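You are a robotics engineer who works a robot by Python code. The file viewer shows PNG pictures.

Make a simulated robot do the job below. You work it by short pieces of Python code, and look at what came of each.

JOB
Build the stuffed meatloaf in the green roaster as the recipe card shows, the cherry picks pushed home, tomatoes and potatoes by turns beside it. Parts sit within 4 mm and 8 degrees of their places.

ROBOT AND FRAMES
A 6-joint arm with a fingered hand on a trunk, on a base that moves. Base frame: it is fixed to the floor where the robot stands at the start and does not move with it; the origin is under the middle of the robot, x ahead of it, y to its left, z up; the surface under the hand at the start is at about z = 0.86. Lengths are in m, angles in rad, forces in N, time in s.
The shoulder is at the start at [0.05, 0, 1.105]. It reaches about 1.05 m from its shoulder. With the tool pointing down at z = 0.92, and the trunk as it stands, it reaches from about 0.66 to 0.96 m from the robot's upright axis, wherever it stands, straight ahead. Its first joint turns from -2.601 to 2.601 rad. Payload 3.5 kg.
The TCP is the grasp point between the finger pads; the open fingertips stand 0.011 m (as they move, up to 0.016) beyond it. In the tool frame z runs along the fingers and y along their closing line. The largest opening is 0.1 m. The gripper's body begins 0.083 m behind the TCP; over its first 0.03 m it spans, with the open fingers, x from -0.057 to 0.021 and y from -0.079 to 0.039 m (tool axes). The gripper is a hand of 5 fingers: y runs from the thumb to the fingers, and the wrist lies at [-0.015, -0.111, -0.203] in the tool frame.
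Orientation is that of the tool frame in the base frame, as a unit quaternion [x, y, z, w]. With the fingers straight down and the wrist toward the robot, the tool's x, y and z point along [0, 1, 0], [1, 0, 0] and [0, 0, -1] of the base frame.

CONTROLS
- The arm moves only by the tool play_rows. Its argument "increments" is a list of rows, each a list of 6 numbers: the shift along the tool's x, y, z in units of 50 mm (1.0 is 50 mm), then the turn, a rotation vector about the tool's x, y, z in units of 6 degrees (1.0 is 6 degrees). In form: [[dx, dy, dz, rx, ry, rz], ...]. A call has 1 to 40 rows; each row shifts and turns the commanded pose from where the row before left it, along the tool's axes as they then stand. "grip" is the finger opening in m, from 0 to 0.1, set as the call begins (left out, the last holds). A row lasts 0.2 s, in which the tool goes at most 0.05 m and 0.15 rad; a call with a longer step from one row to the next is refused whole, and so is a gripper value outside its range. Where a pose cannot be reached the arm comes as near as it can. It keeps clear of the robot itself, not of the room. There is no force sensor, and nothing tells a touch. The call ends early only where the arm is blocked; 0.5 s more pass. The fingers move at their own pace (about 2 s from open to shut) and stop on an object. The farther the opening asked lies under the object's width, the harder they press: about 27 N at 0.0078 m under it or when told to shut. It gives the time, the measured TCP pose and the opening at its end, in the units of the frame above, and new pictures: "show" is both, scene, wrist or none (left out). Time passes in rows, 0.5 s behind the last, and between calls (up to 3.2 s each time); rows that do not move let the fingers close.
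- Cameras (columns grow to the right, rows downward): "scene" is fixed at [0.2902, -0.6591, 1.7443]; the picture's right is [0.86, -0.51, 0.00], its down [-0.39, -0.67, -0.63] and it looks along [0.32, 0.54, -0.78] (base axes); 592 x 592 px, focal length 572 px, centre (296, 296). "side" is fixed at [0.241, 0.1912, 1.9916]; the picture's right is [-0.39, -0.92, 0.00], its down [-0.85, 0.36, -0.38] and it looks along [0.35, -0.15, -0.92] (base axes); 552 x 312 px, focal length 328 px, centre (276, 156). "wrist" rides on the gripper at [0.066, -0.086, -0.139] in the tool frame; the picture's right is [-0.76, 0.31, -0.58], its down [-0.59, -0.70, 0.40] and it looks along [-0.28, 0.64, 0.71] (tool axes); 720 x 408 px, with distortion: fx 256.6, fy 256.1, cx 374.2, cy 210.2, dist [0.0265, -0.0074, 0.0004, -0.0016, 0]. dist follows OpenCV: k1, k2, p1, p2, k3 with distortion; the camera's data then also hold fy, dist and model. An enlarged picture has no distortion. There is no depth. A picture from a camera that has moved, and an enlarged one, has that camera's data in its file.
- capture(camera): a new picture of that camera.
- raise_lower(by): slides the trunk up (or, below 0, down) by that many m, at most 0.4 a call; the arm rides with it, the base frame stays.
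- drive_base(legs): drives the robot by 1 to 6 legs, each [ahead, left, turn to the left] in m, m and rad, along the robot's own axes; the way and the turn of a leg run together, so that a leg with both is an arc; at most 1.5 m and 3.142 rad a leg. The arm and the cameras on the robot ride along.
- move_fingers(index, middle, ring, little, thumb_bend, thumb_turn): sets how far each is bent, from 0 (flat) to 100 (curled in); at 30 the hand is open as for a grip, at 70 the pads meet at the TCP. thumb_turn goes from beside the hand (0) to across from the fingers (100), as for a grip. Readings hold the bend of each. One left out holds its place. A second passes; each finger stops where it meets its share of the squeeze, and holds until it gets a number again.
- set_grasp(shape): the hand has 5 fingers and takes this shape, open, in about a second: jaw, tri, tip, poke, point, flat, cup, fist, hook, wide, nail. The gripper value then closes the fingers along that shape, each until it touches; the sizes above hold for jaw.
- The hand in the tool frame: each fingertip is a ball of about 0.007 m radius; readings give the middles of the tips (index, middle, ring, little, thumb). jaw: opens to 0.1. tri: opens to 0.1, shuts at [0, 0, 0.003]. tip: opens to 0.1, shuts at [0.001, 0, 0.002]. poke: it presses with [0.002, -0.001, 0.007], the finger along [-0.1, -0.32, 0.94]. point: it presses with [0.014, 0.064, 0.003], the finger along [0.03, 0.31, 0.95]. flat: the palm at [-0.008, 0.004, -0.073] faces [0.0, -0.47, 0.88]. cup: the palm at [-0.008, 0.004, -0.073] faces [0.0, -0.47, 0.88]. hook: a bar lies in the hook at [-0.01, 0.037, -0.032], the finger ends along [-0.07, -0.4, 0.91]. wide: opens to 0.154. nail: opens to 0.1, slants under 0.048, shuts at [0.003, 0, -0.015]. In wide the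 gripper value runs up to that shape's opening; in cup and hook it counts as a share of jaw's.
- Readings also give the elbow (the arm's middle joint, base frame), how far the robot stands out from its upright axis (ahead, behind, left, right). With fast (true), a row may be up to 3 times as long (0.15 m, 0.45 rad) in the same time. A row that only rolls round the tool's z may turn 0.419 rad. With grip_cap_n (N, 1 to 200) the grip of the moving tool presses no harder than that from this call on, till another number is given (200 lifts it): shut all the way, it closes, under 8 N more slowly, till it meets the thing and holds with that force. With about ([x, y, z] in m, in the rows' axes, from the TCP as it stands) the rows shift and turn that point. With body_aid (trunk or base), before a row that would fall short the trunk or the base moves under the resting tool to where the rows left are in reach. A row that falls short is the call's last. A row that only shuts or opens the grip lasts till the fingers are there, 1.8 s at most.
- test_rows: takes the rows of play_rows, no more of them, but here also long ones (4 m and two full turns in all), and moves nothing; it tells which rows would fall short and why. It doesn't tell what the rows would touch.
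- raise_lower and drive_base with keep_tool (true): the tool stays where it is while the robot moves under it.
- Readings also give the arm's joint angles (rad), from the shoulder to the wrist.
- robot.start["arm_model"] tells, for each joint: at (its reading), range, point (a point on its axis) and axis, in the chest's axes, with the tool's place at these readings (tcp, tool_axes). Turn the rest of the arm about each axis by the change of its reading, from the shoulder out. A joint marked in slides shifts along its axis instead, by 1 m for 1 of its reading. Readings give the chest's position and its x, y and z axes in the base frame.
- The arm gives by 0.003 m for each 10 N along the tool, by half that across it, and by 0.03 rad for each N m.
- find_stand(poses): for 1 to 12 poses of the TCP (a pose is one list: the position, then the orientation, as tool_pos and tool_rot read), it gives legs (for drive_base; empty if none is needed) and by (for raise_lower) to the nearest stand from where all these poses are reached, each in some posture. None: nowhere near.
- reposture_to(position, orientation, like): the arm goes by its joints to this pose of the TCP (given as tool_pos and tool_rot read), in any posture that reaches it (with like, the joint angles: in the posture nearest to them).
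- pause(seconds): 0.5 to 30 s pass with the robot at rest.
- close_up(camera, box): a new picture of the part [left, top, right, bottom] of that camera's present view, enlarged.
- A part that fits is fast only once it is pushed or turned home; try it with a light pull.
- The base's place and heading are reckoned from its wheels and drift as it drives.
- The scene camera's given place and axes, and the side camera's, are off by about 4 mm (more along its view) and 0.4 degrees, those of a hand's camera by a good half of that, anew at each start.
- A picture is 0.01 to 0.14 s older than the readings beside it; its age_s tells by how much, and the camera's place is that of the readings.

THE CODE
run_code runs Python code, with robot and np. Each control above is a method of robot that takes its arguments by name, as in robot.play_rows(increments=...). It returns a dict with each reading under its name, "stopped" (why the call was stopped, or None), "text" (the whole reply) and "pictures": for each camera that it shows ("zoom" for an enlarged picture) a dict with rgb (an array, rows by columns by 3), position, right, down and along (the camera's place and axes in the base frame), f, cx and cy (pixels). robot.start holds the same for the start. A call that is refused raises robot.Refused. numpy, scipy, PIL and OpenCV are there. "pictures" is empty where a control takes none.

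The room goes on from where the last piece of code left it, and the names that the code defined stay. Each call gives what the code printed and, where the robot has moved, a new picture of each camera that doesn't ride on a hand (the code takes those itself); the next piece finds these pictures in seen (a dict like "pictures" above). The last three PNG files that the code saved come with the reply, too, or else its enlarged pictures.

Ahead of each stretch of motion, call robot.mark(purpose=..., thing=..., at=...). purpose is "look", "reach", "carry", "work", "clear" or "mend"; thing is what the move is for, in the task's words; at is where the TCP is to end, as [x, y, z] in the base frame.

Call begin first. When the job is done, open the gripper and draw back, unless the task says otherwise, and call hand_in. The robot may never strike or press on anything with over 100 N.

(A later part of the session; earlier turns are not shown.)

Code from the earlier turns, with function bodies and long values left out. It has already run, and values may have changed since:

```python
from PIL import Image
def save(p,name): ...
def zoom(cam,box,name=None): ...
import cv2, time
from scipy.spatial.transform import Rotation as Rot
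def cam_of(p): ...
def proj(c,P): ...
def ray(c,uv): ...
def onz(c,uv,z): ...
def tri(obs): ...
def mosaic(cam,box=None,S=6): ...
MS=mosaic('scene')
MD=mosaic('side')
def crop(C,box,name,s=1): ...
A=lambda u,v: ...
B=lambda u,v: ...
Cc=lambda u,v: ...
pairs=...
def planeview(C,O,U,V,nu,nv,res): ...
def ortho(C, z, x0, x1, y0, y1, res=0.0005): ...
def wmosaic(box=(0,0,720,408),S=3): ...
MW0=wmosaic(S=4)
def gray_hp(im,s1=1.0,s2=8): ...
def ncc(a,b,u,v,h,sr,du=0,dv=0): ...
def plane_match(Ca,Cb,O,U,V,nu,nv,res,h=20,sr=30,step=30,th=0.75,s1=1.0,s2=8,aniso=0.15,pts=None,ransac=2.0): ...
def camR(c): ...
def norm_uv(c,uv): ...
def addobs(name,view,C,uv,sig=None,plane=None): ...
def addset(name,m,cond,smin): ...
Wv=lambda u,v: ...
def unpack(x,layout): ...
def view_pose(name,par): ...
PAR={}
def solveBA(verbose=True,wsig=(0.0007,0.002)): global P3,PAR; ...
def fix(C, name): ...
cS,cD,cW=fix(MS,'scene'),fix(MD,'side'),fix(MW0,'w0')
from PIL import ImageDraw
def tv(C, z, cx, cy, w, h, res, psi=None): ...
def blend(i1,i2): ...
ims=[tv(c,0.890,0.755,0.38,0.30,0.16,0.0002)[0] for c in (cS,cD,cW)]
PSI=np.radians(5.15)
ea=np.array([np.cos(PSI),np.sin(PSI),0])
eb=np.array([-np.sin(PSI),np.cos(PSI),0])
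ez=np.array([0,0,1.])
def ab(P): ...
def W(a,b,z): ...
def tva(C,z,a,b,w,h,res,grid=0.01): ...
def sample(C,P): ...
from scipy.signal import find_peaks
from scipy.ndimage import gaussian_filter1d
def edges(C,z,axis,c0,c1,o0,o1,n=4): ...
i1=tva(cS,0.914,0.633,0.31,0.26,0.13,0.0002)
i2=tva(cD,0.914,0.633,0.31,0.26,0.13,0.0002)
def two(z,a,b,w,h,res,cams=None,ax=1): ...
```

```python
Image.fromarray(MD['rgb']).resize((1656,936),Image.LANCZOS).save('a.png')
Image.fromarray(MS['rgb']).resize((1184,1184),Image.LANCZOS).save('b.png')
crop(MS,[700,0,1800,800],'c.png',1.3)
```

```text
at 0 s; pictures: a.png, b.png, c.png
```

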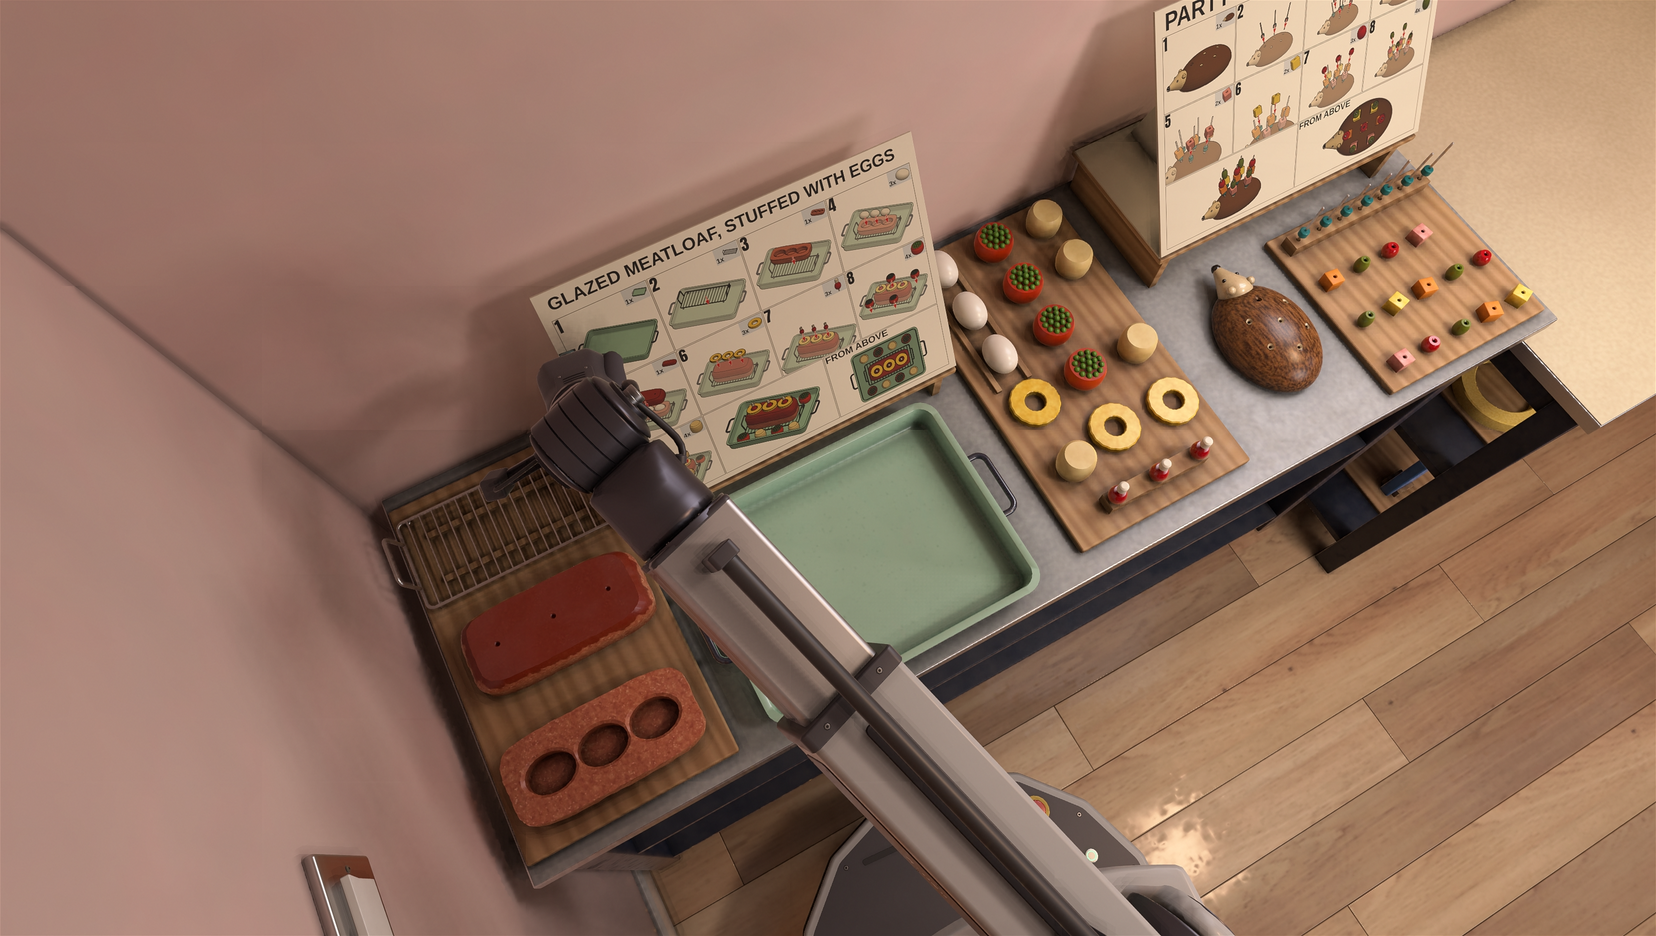

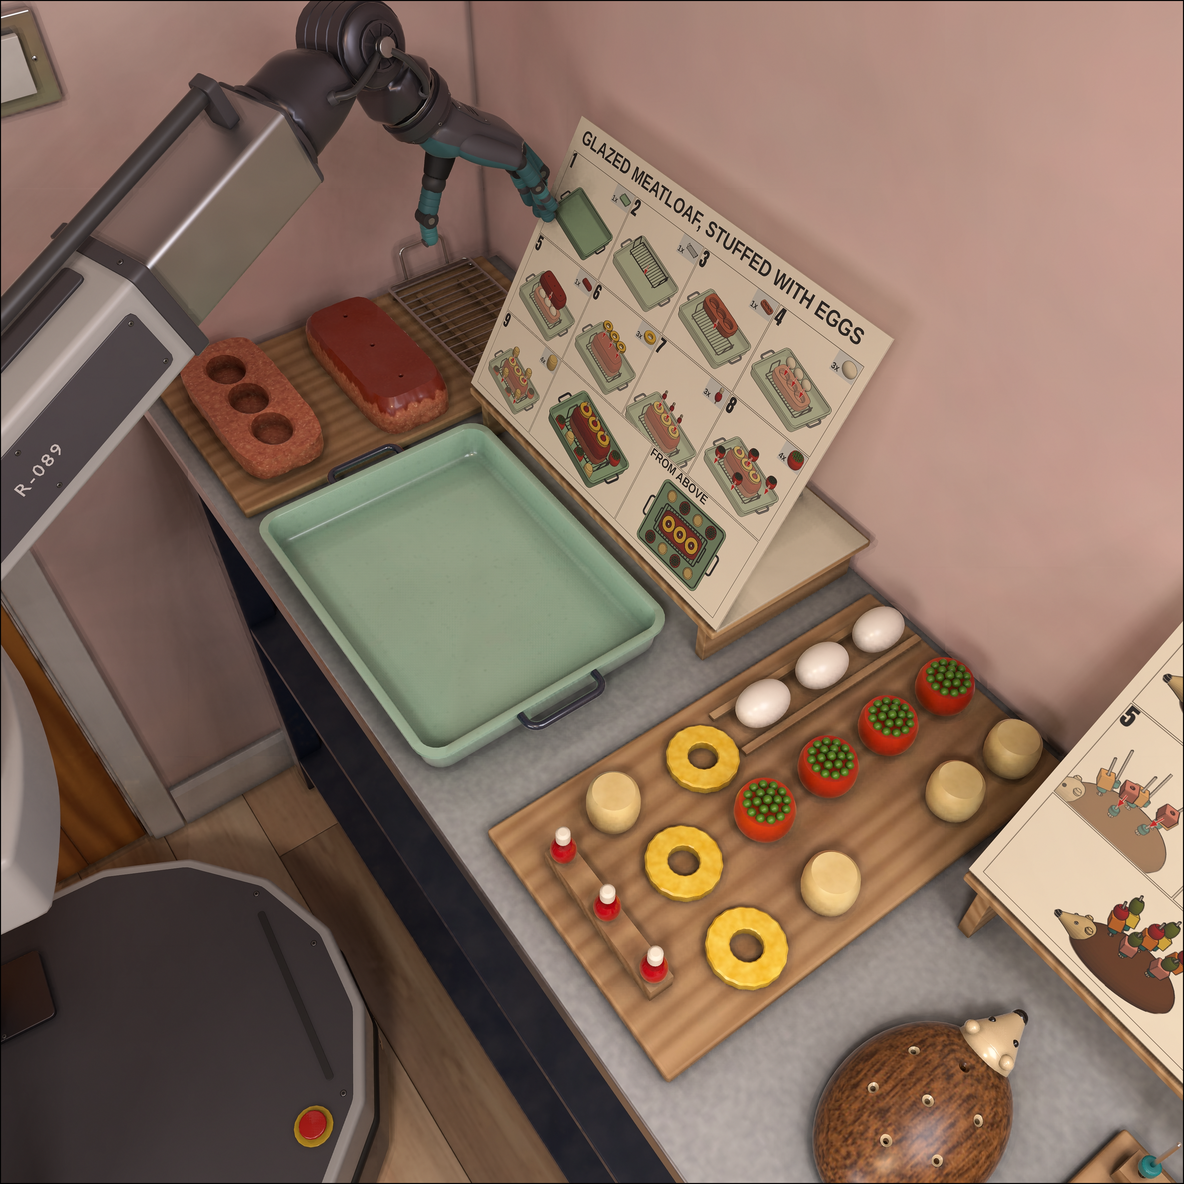

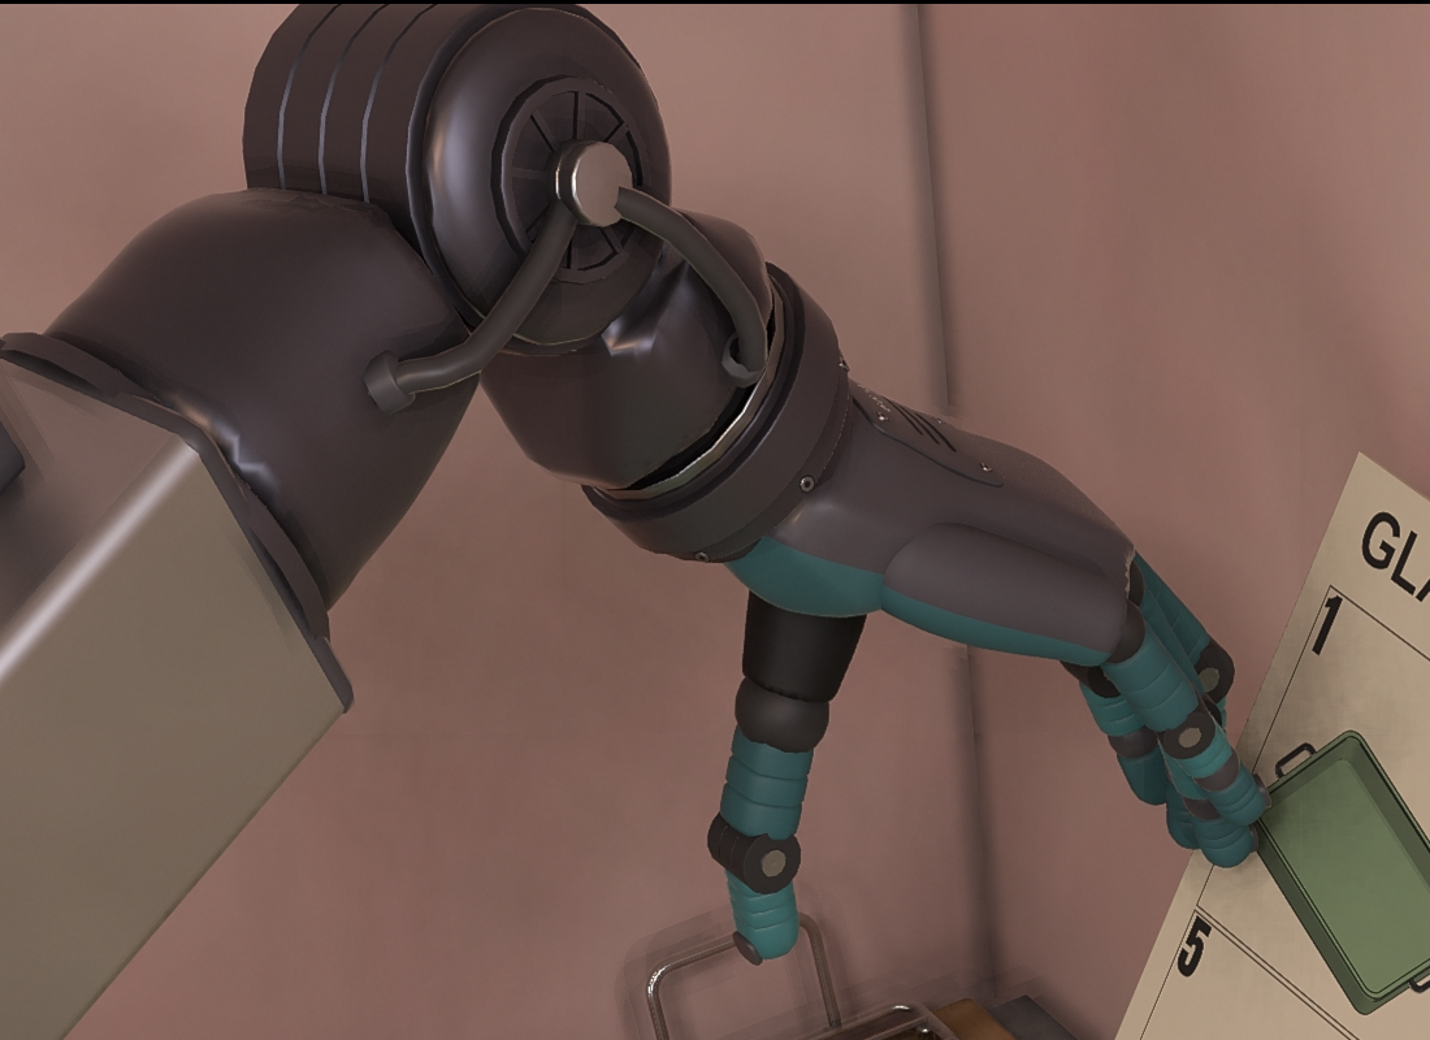

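```python
ST=dict(robot.start)
def pose_of(r): return np.array(r['tool_pos']),Rot.from_quat(r['tool_rot']).as_matrix()
def tips_of(r):
    p,R=pose_of(r); return p+np.array(r['fingertips'])@R.T
def draw_balls(C,Ps,rad,box=None,s=1,col=(255,255,0),I=None):
    if box is None: box=[0,0,C['rgb'].shape[1],C['rgb'].shape[0]]
    if I is None:
        I=Image.fromarray(np.asarray(C['rgb'])).crop(box); I=I.resize((int(I.width*s),int(I.height*s)),Image.BICUBIC)
    d=ImageDraw.Draw(I); rad=np.broadcast_to(rad,(len(Ps),))
    for P,r_ in zip(Ps,rad):
        v=P-C['position']; dist=np.linalg.norm(v); v=v/dist
        e1=np.cross(v,[0.3,0.2,0.9]); e1/=np.linalg.norm(e1); e2=np.cross(v,e1); t=np.linspace(0,2*np.pi,40)
        q=(proj(C,P+r_*(np.outer(np.cos(t),e1)+np.outer(np.sin(t),e2)))-box[:2])*s
        d.line([tuple(x) for x in q],fill=col,width=1)
    return I
T=tips_of(ST); p0,R0=pose_of(ST); wr=p0+R0@np.array([-0.015,-0.111,-0.203])
draw_balls(cS,list(T)+[wr],[0.007]*5+[0.045],[700,0,1800,800],1.3).save('a.png')
draw_balls(cW,T,0.007,[1100,600,2100,1600],1).save('b.png')
sh=np.array(ST['chest position'])+[0.0506,-0.001,0]
u=(wr-sh)/np.linalg.norm(wr-sh); lat=np.cross([0,0,1],u); lat/=np.linalg.norm(lat); up=np.cross(u,lat)
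def armc(P): P=P-wr; return np.round([P@u,P@lat,P@up],3)
# corners of the tube seen in both cameras
print('screw',armc(tri([(cS,(121*3,262*3)),(cD,Cc(847,912))])[0]),tri([(cS,(121*3,262*3)),(cD,Cc(847,912))])[1])
def on_plane(C,uv,P0,n):
    d=ray(C,uv); return C['position']+d*((P0-C['position'])@n)/(d@n)
for l in (-0.045,-0.055,-0.065):
    print(l,[armc(on_plane(cS,(a*3,b*3),wr+lat*l,lat)) for a,b in ((283,117),(322,180),(137,278),(207,345),(0,578))])
print('side width',[armc(on_plane(cD,Cc(a,b),wr+up*0.05,up)) for a,b in ((602,632),(472,745),(860,870),(885,895),(685,997),(735,1045))])
for z in (0.4,0.6,0.8): print('drawer',z,ab(onz(cD,(1328*2,572*2),z)).round(3))
print('corner',ab(tri([(cS,(487*3,252*3)),(cW,Wv(337,300))])[0]),tri([(cS,(487*3,252*3)),(cW,Wv(337,300))])[1])
for a,b in (((466*3,0),(298,10)),):
    # vertical corner line: intersect the two rays in plan
    d1=ray(cS,a); d2=ray(cW,Wv(*b)); t=np.linalg.solve(np.c_[d1[:2],-d2[:2]],(cW['position']-cS['position'])[:2]); print('wall corner',ab(cS['position']+d1*t[0]))
print('counter corner',ab(onz(cD,(383*2,501*2),0.86)))
print('card2',ab(tri([(cS,(969*3,870*3)),(cD,(1162*2,258*2))])[0]),tri([(cS,(969*3,870*3)),(cD,(1162*2,258*2))])[1])
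for k in ('card_br','card_tr','card_tl','pick1','pick2','pick3','egg1','egg2'): print(k,ab(tri([(cS,pairs[k][0]),(cD,pairs[k][1])])[0]).round(4))
print('ledge',ab(tri([(cS,(1350+1258,300+1322)),(cD,(2000,500))])[0]) if False else ab(onz(cS,(1350+1258,300+1322),0.92)), ab(onz(cS,(1350+787,300+1600),0.92)))
```

```text
screw [-0.272 -0.027  0.047] [0.00033878567359976925, 0.00033878567359977283]
-0.045 [array([-0.112, -0.045,  0.04 ]), array([-0.11 , -0.045, -0.027]), array([-0.276, -0.045,  0.044]), array([-0.269, -0.045, -0.046]), array([-0.5  , -0.045, -0.038])]
-0.055 [array([-0.117, -0.055,  0.049]), array([-0.115, -0.055, -0.017]), array([-0.278, -0.055,  0.052]), array([-0.272, -0.055, -0.036]), array([-0.499, -0.055, -0.028])]
-0.065 [array([-0.122, -0.065,  0.058]), array([-0.12 , -0.065, -0.008]), array([-0.281, -0.065,  0.061]), array([-0.275, -0.065, -0.026]), array([-0.499, -0.065, -0.018])]
side width [array([-0.103, -0.033,  0.05 ]), array([-0.1  ,  0.043,  0.05 ]), array([-0.263, -0.044,  0.05 ]), array([-0.279, -0.044,  0.05 ]), array([-0.244,  0.052,  0.05 ]), array([-0.275,  0.051,  0.05 ])]
drawer 0.4 [ 0.265 -0.79   0.4  ]
drawer 0.6 [ 0.264 -0.669  0.6  ]
drawer 0.8 [ 0.263 -0.549  0.8  ]
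corner [0.87663139 0.46087358 0.85670136] [0.002845696360154949, 0.0028456963601551236]
wall corner [0.88264211 0.46852807 1.17843685]
counter corner [0.88437093 0.44430716 0.86      ]
card2 [ 0.68306536 -0.54265176  0.94490356] [6.08237793854236e-05, 6.0823779385272226e-05]
card_br [ 0.6843 -0.2427  0.9231]
card_tr [ 0.8345 -0.2443  1.1839]
card_tl [0.8347 0.1752 1.1841]
pick1 [ 0.4559 -0.3304  0.9291]
pick2 [ 0.4556 -0.3902  0.9294]
pick3 [ 0.4554 -0.4503  0.9296]
egg1 [ 0.6849 -0.3137  0.892 ]
egg2 [ 0.7577 -0.3134  0.8905]
ledge [ 0.87873442 -0.24291973  0.92      ] [ 0.6822853  -0.24178977  0.92      ]
at 0 s; pictures: a.png, b.png
```

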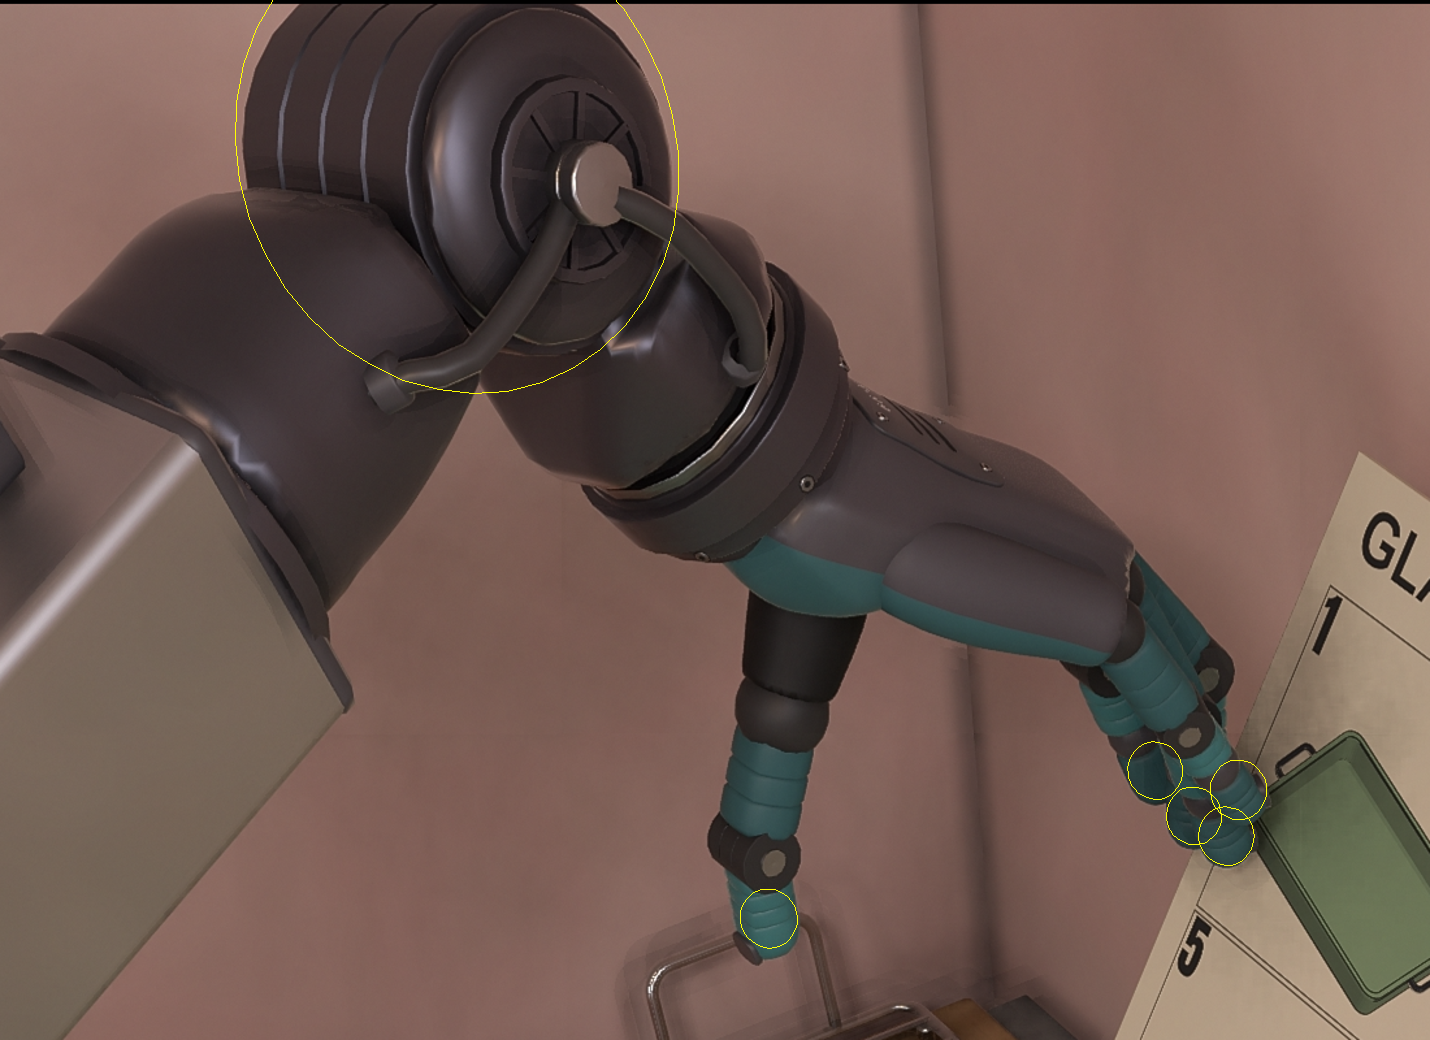

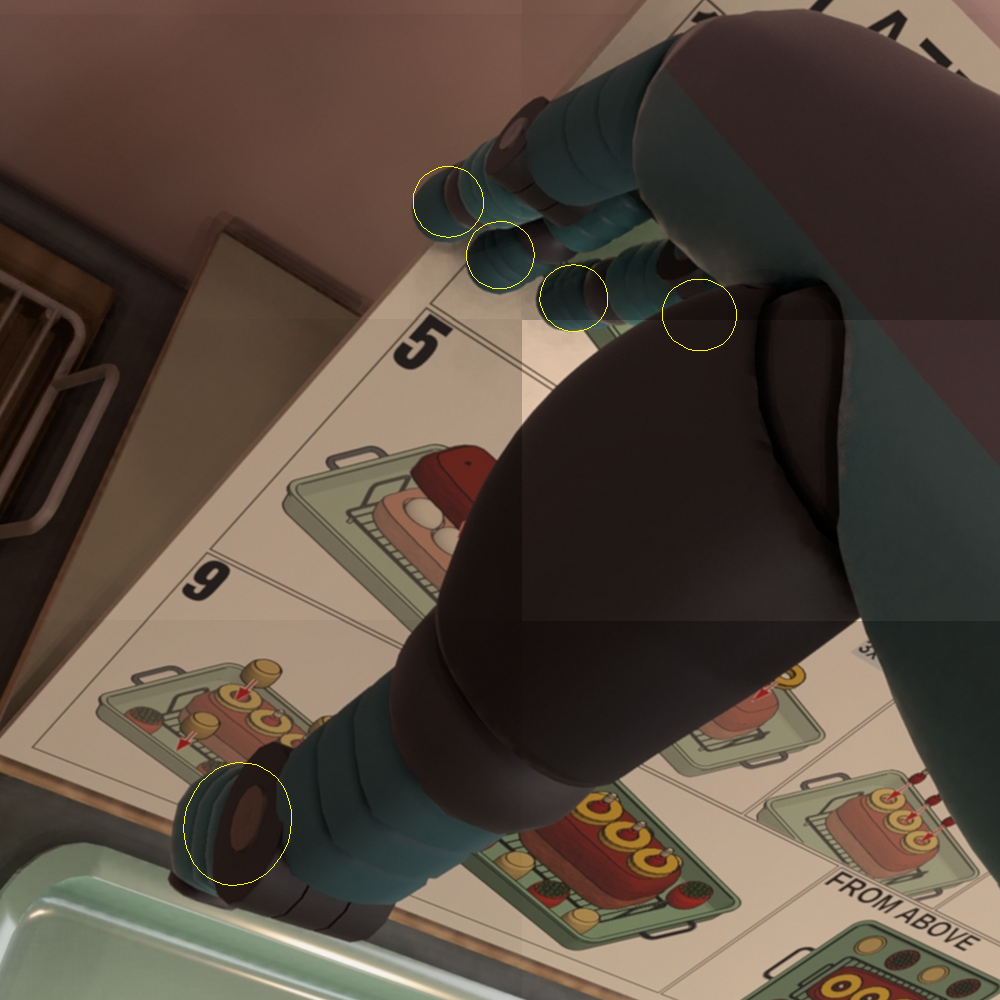

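```python
from scipy.spatial.transform import Slerp
Rz=lambda t:Rot.from_rotvec([0,0,t]).as_matrix()
def ori(yaw_deg=0,tilt=0,pitch=0):
    # yaw: direction of the tool's y from the table's a axis; tilt: body leans to the tool's +x; pitch: body leans to the tool's -y
    t=PSI+np.radians(yaw_deg); y=np.array([np.cos(t),np.sin(t),0]); z=-ez; x=np.cross(y,z)
    return np.stack([x,y,z],1)@Rot.from_rotvec([0,-np.radians(tilt),0]).as_matrix()@Rot.from_rotvec([-np.radians(pitch),0,0]).as_matrix()
OFF=dict(R=np.eye(3),t=np.zeros(3))   # world = R*robot + t
def toW(p,R): return OFF['R']@p+OFF['t'],OFF['R']@R
def toR(p,R): return OFF['R'].T@(p-OFF['t']),OFF['R'].T@R
def now(): return toW(*pose_of(ST))
def make_path(start,wps,blend=0.04,vmax=0.045,v0=0.006,v1=0.003,acc=0.015,dec=0.010,wmax=0.14):
    Ps=[start[0]]+[np.array(w[0],float) for w in wps]; Rs=[start[1]]+[w[1] for w in wps]
    bl=[0]+[(w[2] if len(w)>2 else blend) for w in wps]
    n=len(Ps); L=[max(np.linalg.norm(Ps[i+1]-Ps[i]),1e-6) for i in range(n-1)]
    def lin(u):
        i=min(int(u),n-2); return Ps[i]+(Ps[i+1]-Ps[i])*(u-i)
    us=np.linspace(0,n-1,300*(n-1)+1); P=np.array([lin(u) for u in us])
    for i in range(1,n-1):
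        f0=min(bl[i]/L[i-1],0.5 if i>1 else 0.9); f1=min(bl[i]/L[i],0.5 if i<n-2 else 0.9)
        if f0<=0: continue
        m=(us>=i-f0)&(us<=i+f1); uu=us[m]; t=np.where(uu<i,0.5*(uu-i+f0)/f0,0.5+0.5*(uu-i)/f1)[:,None]
        P[m]=(1-t)**2*lin(i-f0)+2*t*(1-t)*Ps[i]+t**2*lin(i+f1)
    sl=Slerp(np.arange(n),Rot.from_matrix(np.array(Rs))); RR=sl(us)
    ds=np.maximum(np.linalg.norm(np.diff(P,axis=0),axis=1),(RR[:-1].inv()*RR[1:]).magnitude()*vmax/wmax)+1e-9
    s=np.r_[0,np.cumsum(ds)]; sm=(s[1:]+s[:-1])/2
    v=np.minimum(vmax,np.minimum(np.sqrt(v0**2+2*acc*sm),np.sqrt(v1**2+2*dec*(s[-1]-sm))))
    t=np.r_[0,np.cumsum(ds/v)]; N=max(1,int(np.ceil(t[-1]))); uk=np.interp(np.linspace(0,t[-1],N+1),t,us)
    Pk=np.stack([np.interp(uk,us,P[:,j]) for j in range(3)],1); Rk=sl(np.clip(uk,0,n-1)).as_matrix()
    return list(zip(Pk,Rk))
def rows_of(path):
    return [[float(v) for v in np.r_[R0.T@(p1-p0)/0.05,Rot.from_matrix(R0.T@R1).as_rotvec()/np.radians(6)]] for (p0,R0),(p1,R1) in zip(path[:-1],path[1:])]
WRIST=np.array([-0.015,-0.111,-0.203]); HAX=np.array([0,0.6,0.8])
def hand_balls(tips):
    Bs=[];nm=[]
    def cap(a,b,r0,r1,n,name):
        for t in np.linspace(0,1,n): Bs.append(np.r_[np.array(a)*(1-t)+np.array(b)*t,r0*(1-t)+r1*t]); nm.append(name)
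    kn=np.array([[0.008,0.026,-0.070],[-0.011,0.028,-0.072],[-0.029,0.026,-0.072],[-0.046,0.020,-0.076]])
    for i,(k,tp) in enumerate(zip(kn,np.array(tips)[:4])):
        Lf=[0.080,0.086,0.083,0.068][i]; d=tp-k; D=np.linalg.norm(d); hgt=np.sqrt(max(Lf**2-D**2,0))/2
        nrm=np.cross(d/D,[1,0,0]); nrm/=np.linalg.norm(nrm); pip=k+d*0.48+nrm*hgt
        name=['index','middle','ring','little'][i]
        cap(k,pip,0.010,0.009,5,name); cap(pip,tp,0.009,0.007,6,name)
    th=np.array(tips[4]); tb=np.array([0,-0.042,-0.09]); d=th-tb; D=np.linalg.norm(d); j=tb+d*0.72+np.array([0,-1,0])*max(0.002,0.2*(0.058+th[1]))
    cap(tb,j,0.016,0.011,6,'thumb'); cap(j,th,0.011,0.0085,4,'thumb')
    for x in (0.004,-0.018,-0.040): cap([x,-0.05,-0.122],[x,0.018,-0.083],0.018,0.018,5,'palm')
    cap(WRIST+HAX*0.07,WRIST,0.042,0.05,4,'wrist')
    cap([0.069,-0.092,-0.146],[0.03,-0.085,-0.16],0.022,0.012,3,'camera')
    return np.array(Bs),nm
def sd_box(Q,c,h): d=np.abs(Q-c)-h; return np.linalg.norm(np.maximum(d,0),axis=1)+np.minimum(d.max(1),0)
def sd_cyl(Q,a,b,r,z0,z1):
    d=np.c_[np.hypot(Q[:,0]-a,Q[:,1]-b)-r,np.abs(Q[:,2]-(z0+z1)/2)-(z1-z0)/2]; return np.linalg.norm(np.maximum(d,0),axis=1)+np.minimum(d.max(1),0)
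def box(a0,a1,b0,b1,z0,z1): return lambda Q:sd_box(Q,np.array([a0+a1,b0+b1,z0+z1])/2,np.abs(np.array([a1-a0,b1-b0,z1-z0]))/2)
def cyl(*k): return lambda Q:sd_cyl(Q,*k)
def cardsd(a0,z0,b0,b1):
    def f(Q):
        u=(Q[:,0]-a0)*0.5+(Q[:,2]-z0)*0.866; n=-(Q[:,0]-a0)*0.866+(Q[:,2]-z0)*0.5
        return sd_box(np.c_[u,Q[:,1],n],np.array([0.15,(b0+b1)/2,-0.003]),np.array([0.152,abs(b1-b0)/2,0.003]))
    return f
ENV={'back wall':box(0.882,1.2,-2,1,0,3),'left wall':box(-1,1.2,0.466,1,0,3),'counter':box(0.385,0.88,-1.2,0.445,0,0.86),
 'boardL':box(0.41,0.858,0.195,0.44,0.86,0.872),'boardR':box(0.421,0.859,-0.513,-0.268,0.86,0.872),
 'card':cardsd(0.684,0.923,-0.245,0.176),'stand':box(0.680,0.88,-0.245,0.176,0.86,0.923),
 'card2':cardsd(0.683,0.945,-0.965,-0.542),'stand2':box(0.678,0.88,-0.965,-0.542,0.86,0.945),'hog':box(0.45,0.66,-0.75,-0.59,0.86,0.95),
 'pan far':box(0.664,0.675,-0.2,0.15,0.86,0.9),'pan near':box(0.404,0.4145,-0.2,0.15,0.86,0.9),'pan left':box(0.404,0.675,0.14,0.175,0.86,0.9),'pan right':box(0.404,0.675,-0.226,-0.191,0.86,0.9),'pan floor':box(0.41,0.67,-0.2,0.15,0.86,0.864),
 'holder':box(0.446,0.466,-0.465,-0.315,0.87,0.889),'rails':box(0.64,0.858,-0.338,-0.289,0.87,0.878)}
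OBJ={'rack':(0.7755,0.3174),'bottom':(0.4812,0.3173),'top':(0.6332,0.3094),
 'egg1':(0.6849,-0.3135),'egg2':(0.7565,-0.3135),'egg3':(0.828,-0.3135),
 'ring1':(0.6108,-0.3212),'ring2':(0.535,-0.3893),'ring3':(0.5302,-0.4742),
 'pick1':(0.4557,-0.3303),'pick2':(0.4557,-0.3903),'pick3':(0.4557,-0.4503),
 'tom1':(0.6143,-0.3957),'tom2':(0.686,-0.3957),'tom3':(0.7577,-0.3957),'tom4':(0.8295,-0.3957),
 'pot1':(0.5167,-0.3157),'pot2':(0.6162,-0.4765),'pot3':(0.7597,-0.4765),'pot4':(0.8315,-0.4765)}
def put_env(n,a,b,z0):
    k=n.rstrip('1234')
    if k=='rack':
        ENV[n]=box(a-0.06,a+0.06,b-0.12,b+0.12,z0,z0+0.014); ENV['handleL']=box(a-0.033,a+0.033,b+0.116,b+0.132,z0,z0+0.06); ENV['handleR']=box(a-0.033,a+0.033,b-0.132,b-0.116,z0,z0+0.06)
    elif k=='bottom': ENV[n]=box(a-0.048,a+0.048,b-0.108,b+0.108,z0,z0+0.036)
    elif k=='top': ENV[n]=box(a-0.048,a+0.048,b-0.108,b+0.108,z0,z0+0.042)
    else:
        r,h={'egg':(0.02,0.039),'ring':(0.032,0.010),'pick':(0.010,0.04),'tom':(0.0255,0.04),'pot':(0.0225,0.037)}[k]; ENV[n]=cyl(a,b,r,z0,z0+h)
for n,(a,b) in OBJ.items(): put_env(n,a,b,0.889 if n.startswith('pick') else 0.872)
def shoulder():
    return toW(np.array(ST['chest position'])+np.array(ST['chest axes'])[0]*0.0506,np.eye(3))[0]
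def arm_ik(p,R,sh):
    w=p+R@WRIST; d=w-sh; D=np.linalg.norm(d); return D,np.arccos((R@HAX)@d/D)
def check(path,tips=None,skip=(),extra=None,sh=None,show=4,quiet=False):
    tips=ST['fingertips'] if tips is None else tips; sh=shoulder() if sh is None else sh
    Bs,nm=hand_balls(tips)
    if extra is not None: Bs=np.vstack([Bs,extra]); nm=nm+['held']*len(extra)
    nm=nm+['arm']*8; best={}; Ds=[];J=[]
    dense=[path[0]]
    for (p0,R0),(p1,R1) in zip(path[:-1],path[1:]):
        for t in (1/3,2/3,1): dense.append((p0+(p1-p0)*t,R0@Rot.from_rotvec(Rot.from_matrix(R0.T@R1).as_rotvec()*t).as_matrix()))
    for i,(p,R) in enumerate(dense):
        w=p+R@WRIST; u=(sh-w)/np.linalg.norm(sh-w); D,j5=arm_ik(p,R,sh); Ds.append(D); J.append(j5)
        Q=ab(np.vstack([p+Bs[:,:3]@R.T,w+np.outer(np.linspace(0.05,0.42,8),u)])); r=np.r_[Bs[:,3],0.045,0.05,[0.058]*6]
        for k,f in ENV.items():
            if k in skip: continue
            d=f(Q)-r; j=d.argmin()
            if k not in best or d[j]<best[k][0]: best[k]=(d[j],nm[j],i/3)
    lst=sorted(best.items(),key=lambda kv:kv[1][0])
    if not quiet: print('rows',len(path)-1,'reach %.3f..%.3f j5 %.2f |'%(min(Ds),max(Ds),max(J)),'; '.join('%s-%s %.1f@%.0f'%(k,v[1],v[0]*1000,v[2]) for k,v in lst[:show]))
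    return lst,min(Ds),max(Ds),max(J)
LOG=[]
def upd(r):
    global ST
    ST={**ST,**{k:v for k,v in r.items() if k!='pictures'}}; LOG.append(ST); return r
def report(target=None):
    p,R=now(); s='t %.1f tcp %s grip %.4f'%(ST['t'],(ab(p)*1000).round(1),ST['grip_width'])
    if target is not None: s+=' err mm %s deg %s'%((ab(p-target[0])*1000).round(1),np.degrees(ab(Rot.from_matrix(R@target[1].T).as_rotvec())).round(2))
    print(s,'stopped',ST['stopped'],'chest z',ST['chest position'][2])
def run(path,purpose=None,thing=None,pre=0,post=0,**kw):
    if purpose: robot.mark(purpose=purpose,thing=thing,at=[float(v) for v in toR(*path[-1])[0].round(4)])
    rows=[[0.]*6]*pre+rows_of(path)+[[0.]*6]*post
    r=upd(robot.play_rows(increments=rows,**kw)); report(path[-1]); return r
R_a=ori(0)
pth=make_path(now(),[(W(0.728,0.300,1.10),R_a,0.06),(W(0.7755,0.322,0.95),R_a)])
check(pth); print(robot.test_rows(increments=rows_of(pth))['text'])
Bs,nm=hand_balls(ST['fingertips']); p0,R0=now()
draw_balls(cS,p0+Bs[:,:3]@R0.T,Bs[:,3],[700,0,1800,800],1.0).save('a.png')
```

```text
rows 9 reach 0.625..0.690 j5 1.32 | card-middle 4.6@1; top-thumb 41.1@9; back wall-middle 42.5@9; rack-middle 52.5@9
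every row is in reach
fingertips at the last pose, as now bent (base frame): [[0.798, 0.399, 0.95], [0.801, 0.383, 0.945], [0.803, 0.366, 0.949], [0.8, 0.35, 0.97], [0.686, 0.383, 0.946]]
at 0 s; pictures: scene, side, a.png
```

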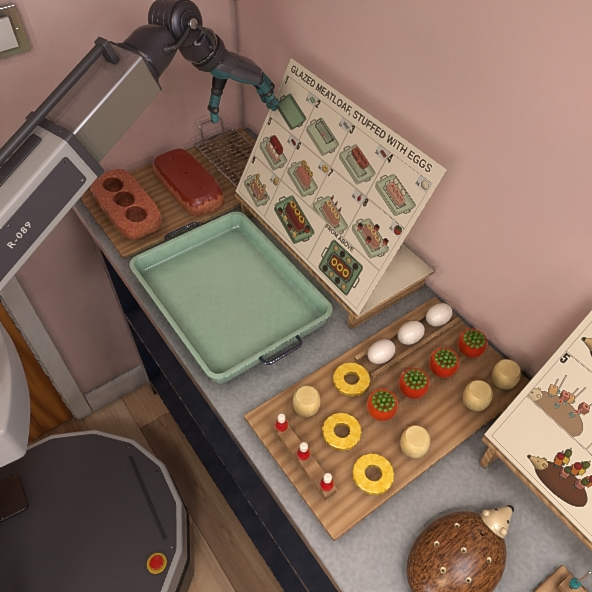

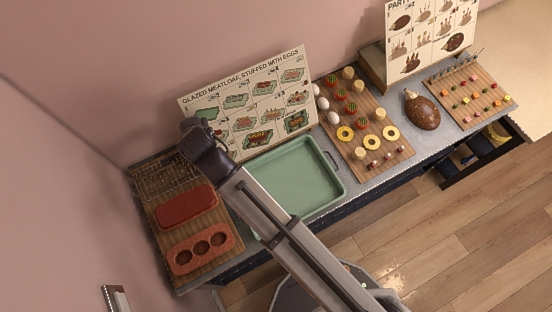

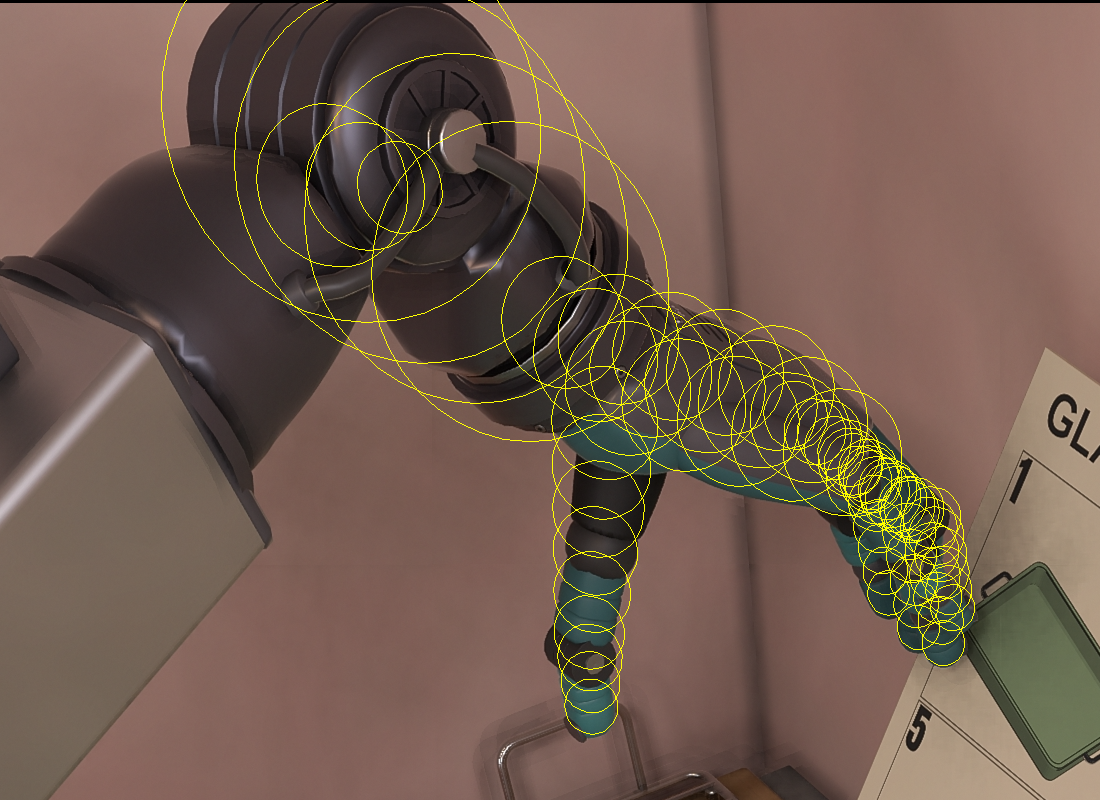

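```python
pth=make_path(now(),[(W(0.714,0.305,1.105),R_a,0.06),(W(0.7755,0.322,0.935),R_a)])
check(pth)
run(pth,'reach','rack')
upd(robot.set_grasp(shape='wide')); report(pth[-1]); print(ST['fingertips'],ST['bend'],ST['joint angles'])
MW1=wmosaic(S=3); ST1=dict(ST)
Image.fromarray(MW1['rgb']).resize((1440,816),Image.LANCZOS).save('a.png')
p,R=pose_of(ST); print(R.T@(MW1['position']-p), Rot.from_matrix(R.T@camR(MW1)).as_rotvec())
p,R=pose_of(robot.start); print(R.T@(MW0['position']-p), Rot.from_matrix(R.T@camR(MW0)).as_rotvec())
```

```text
rows 10 reach 0.625..0.689 j5 1.32 | card-middle 5.7@0; top-thumb 32.6@10; rack-middle 37.5@10; back wall-middle 42.5@10
t 3.1 tcp [775.1 319.6 934.9] grip 0.0998 err mm [-0.4 -2.4 -0.1] deg [ 0.08 -0.08  0.04] stopped None chest z 1.1049
t 4.0 tcp [776.5 318.8 934. ] grip 0.1522 err mm [ 1.  -3.2 -1. ] deg [-0.08 -0.08  0.04] stopped None chest z 1.1049
[[0.006, 0.0822, -0.0203], [-0.0112, 0.0816, -0.0125], [-0.0288, 0.0808, -0.0161], [-0.0456, 0.0747, -0.0413], [0.0007, -0.0837, -0.0118]] [11.0, 15.0, 13.0, 0.0, 0.0, 100.0] [-0.552, 1.618, 0.0, 0.208, -0.316, -1.044, 0.543]
[ 0.06537506 -0.08724064 -0.1374146 ] [-0.65612078  0.79533954  2.42500822]
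[ 0.06480554 -0.08689446 -0.13746903] [-0.65788083  0.79602621  2.42277853]
at 4 s; pictures: scene, side, a.png
```

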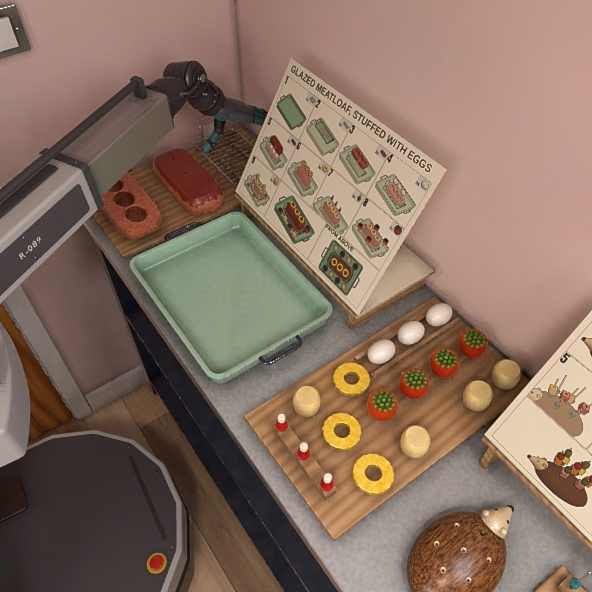

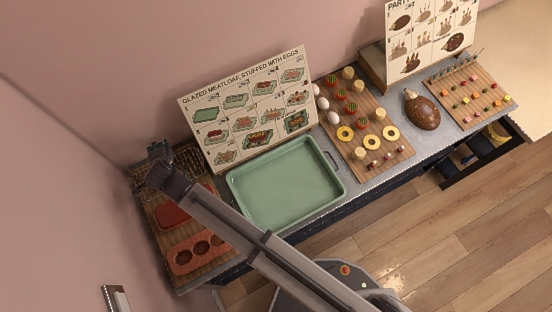

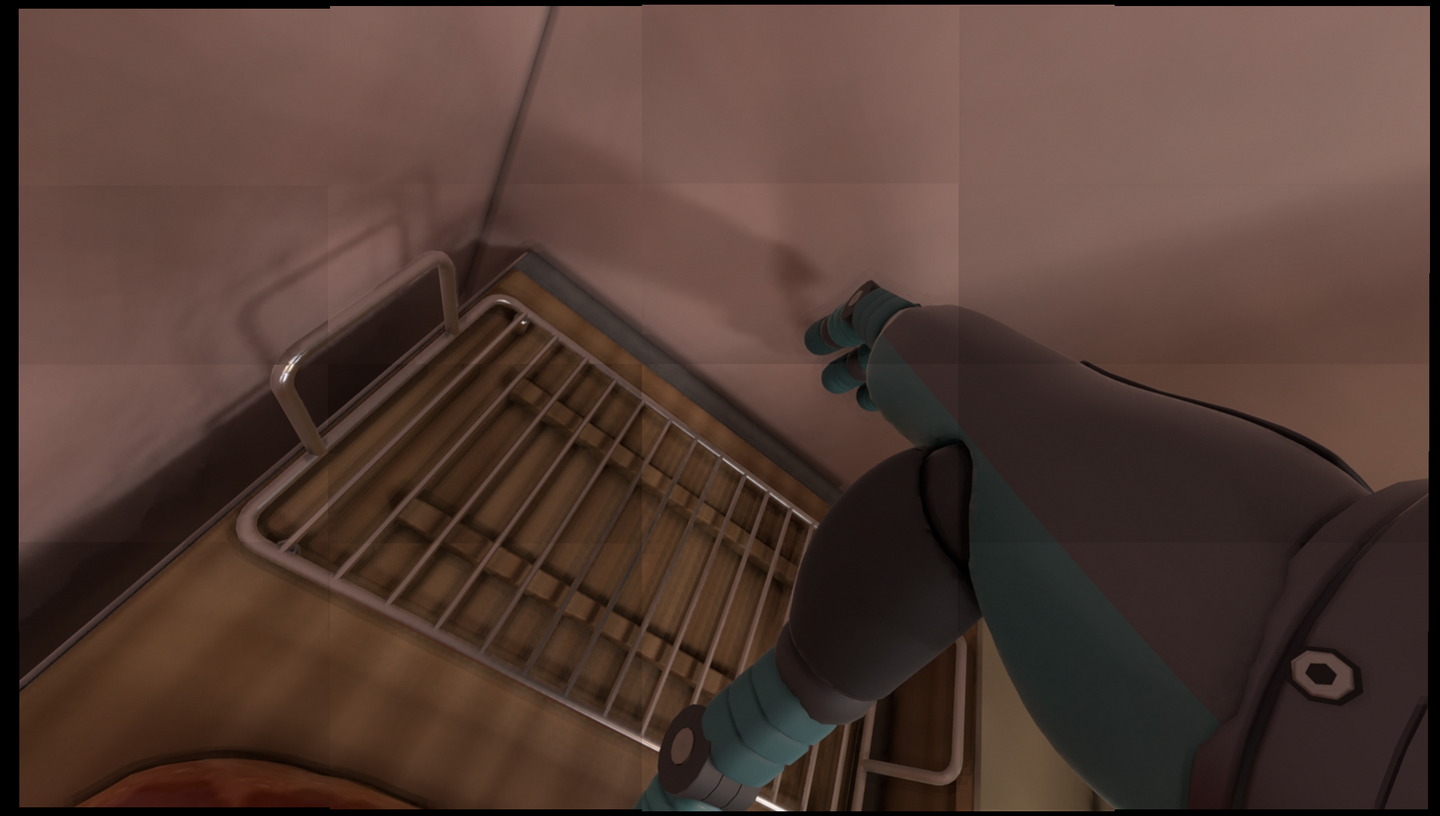

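```python
def wcam(C):
    # wrist picture with the mount correction and the stand's offset
    p,R=C['position'],camR(C); d=PAR['mount']; p,R=p+R@d[:3],R@Rot.from_rotvec(d[3:]).as_matrix(); p,R=toW(p,R)
    D=dict(C); D['position']=p; D['right'],D['down'],D['along']=R.T; return D
c1=wcam(MW1)
Image.fromarray(np.vstack([tva(c,0.884,0.775,0.315,0.30,0.15,0.0002) for c in (cW,c1)])).save('a.png')
r=robot.capture(camera='wrist'); print({k:v for k,v in r.items() if k not in('pictures','text')}); print(r['pictures']['wrist']['position'],MW1['position'])
```

```text
{'stopped': None, 'taken': ''}
[0.6518 0.4446 1.0712] [0.6518 0.4446 1.0712]
at 4 s; pictures: a.png
```

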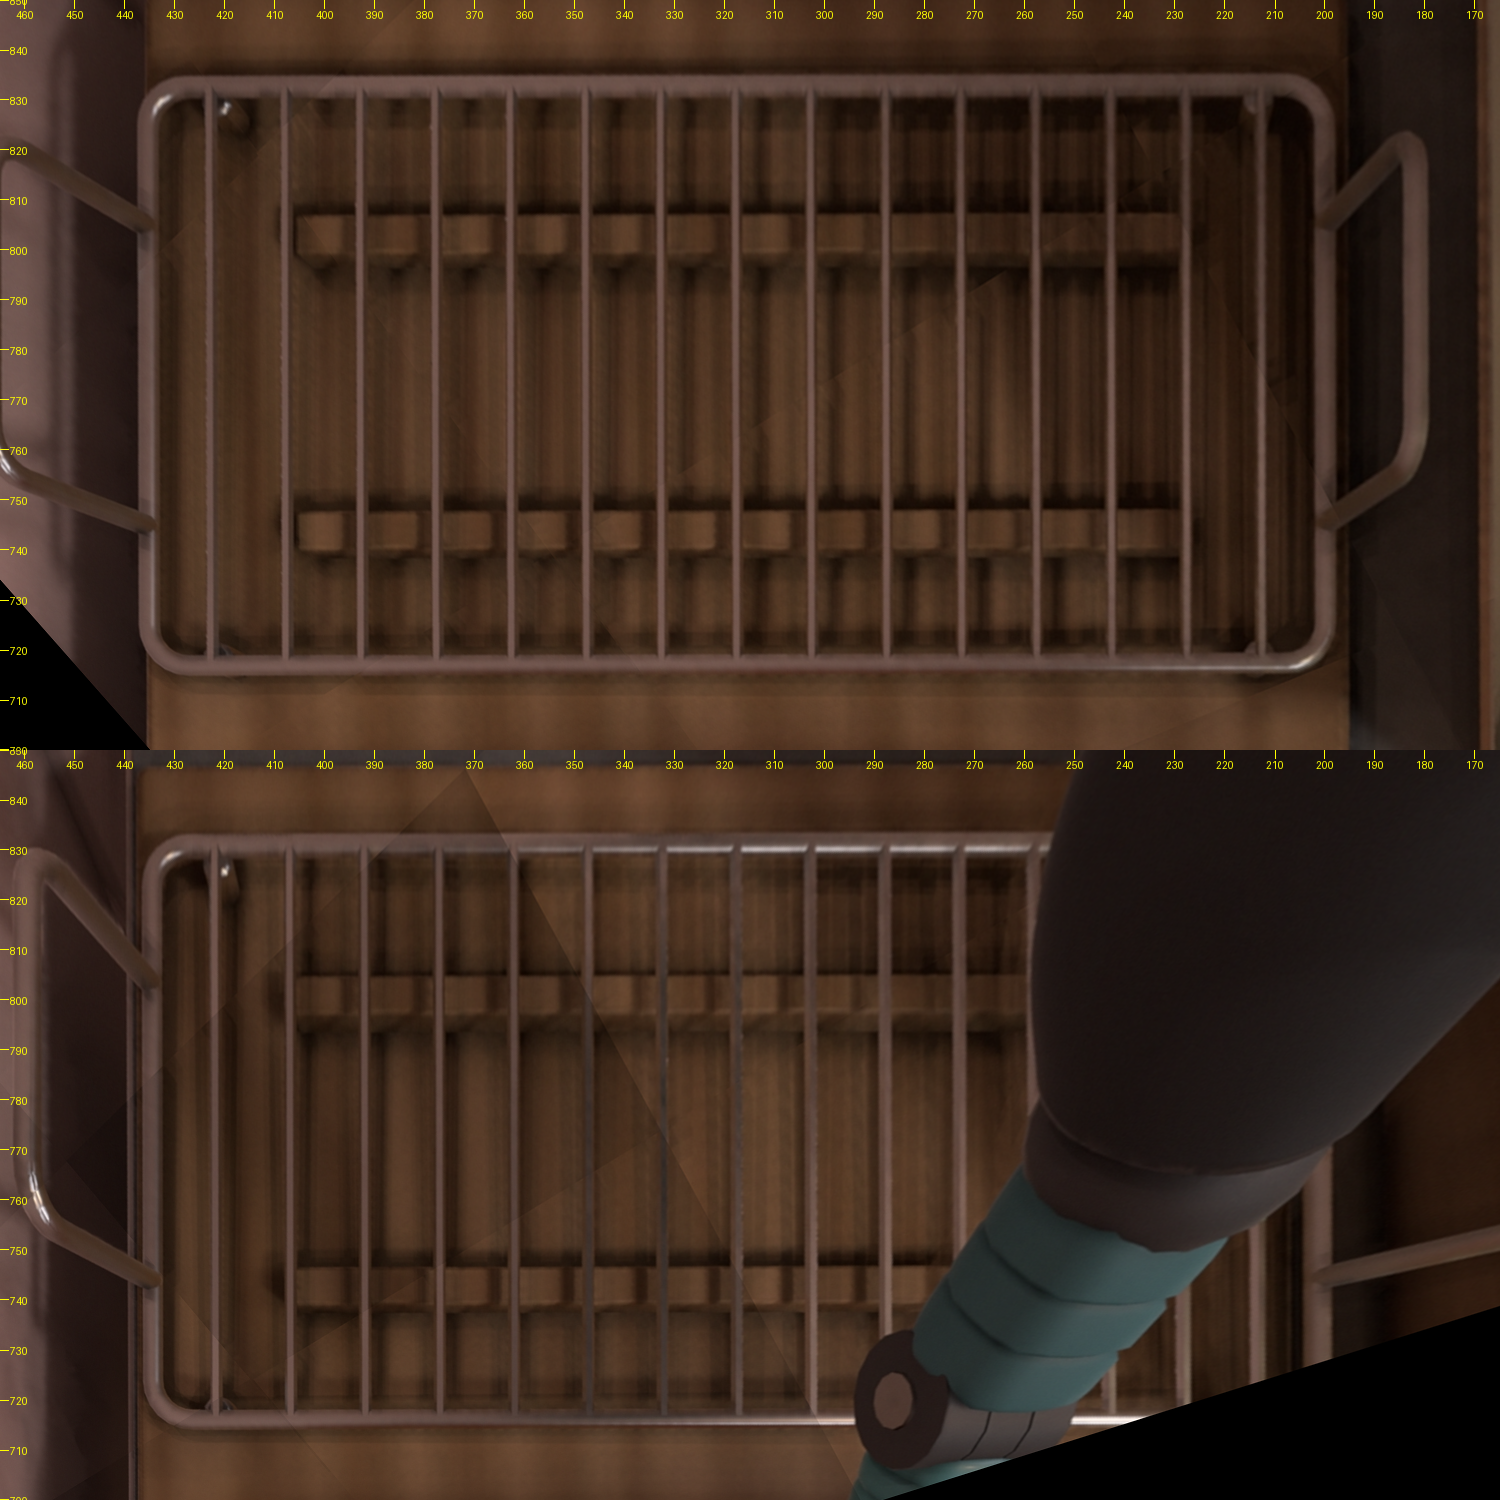

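```python
EST=[W(0.7758,0.3192,0.9348),R_a.copy()]
def go(wps,purpose=None,thing=None,K=0.3,chk=None,pre=0,post=0,plan={},**kw):
    global EST
    path=make_path(tuple(EST),wps,**plan)
    if chk is not None:
        lst,d0,d1,j=check(path,**chk)
    r=run(path,purpose,thing,pre,post,**kw)
    p,R=now(); pe,Re=path[-1]
    if r['stopped'] or np.linalg.norm(p-pe)>0.008: print('!!! off plan:',r['text'][:600]); EST=[p,R]
    else: EST=[pe+K*(p-pe),Rot.from_rotvec(K*Rot.from_matrix(R@Re.T).as_rotvec()).as_matrix()@Re]
    return r
def dry(wps,start=None,plan={},**chk): return check(make_path(tuple(EST) if start is None else start,wps,**plan),**chk)
def grip(g,cap=None,n=1):
    kw={} if cap is None else dict(grip_cap_n=cap)
    r=upd(robot.play_rows(increments=[[0.]*6]*n,grip=g,**kw)); report(tuple(EST)); print('  tips',np.round(np.array(ST['fingertips'])*1000,1).tolist(),ST['bend']); return r
go([(W(0.7755,0.322,0.8803),R_a)],'reach','rack',grip=0.136,plan=dict(vmax=0.02,dec=0.005,v1=0.002))
print(ST['fingertips'])
grip(0.108,15)
MW2=wmosaic(S=3); Image.fromarray(MW2['rgb']).resize((1440,816),Image.LANCZOS).save('a.png')
Image.fromarray(tva(wcam(MW2),0.884,0.775,0.315,0.30,0.15,0.0002)).save('b.png')
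zoom('scene',[180,100,270,190],'c.png');
```

```text
t 5.3 tcp [774.7 322.3 880.3] grip 0.1360 err mm [-0.8  0.3  0. ] deg [ 0.07 -0.25  0.04] stopped None chest z 1.1049
[[0.0058, 0.0745, -0.0118], [-0.0112, 0.0743, -0.0082], [-0.0276, 0.0744, -0.0118], [-0.0452, 0.069, -0.0342], [-0.0001, -0.0757, -0.0086]]
t 6.7 tcp [776.2 323.8 881.6] grip 0.1152 err mm [1.  1.8 1.3] deg [-0.04 -0.25 -0.06] stopped None chest z 1.1049
  tips [[5.2, 62.2, -3.9], [-11.0, 62.6, -0.2], [-26.9, 64.1, -3.0], [-42.8, 55.8, -21.7], [0.3, -68.4, -0.3]] [27.0, 27.0, 26.0, 27.0, 0.0, 100.0]
at 7 s; pictures: scene, side, a.png, b.png, c.png
```

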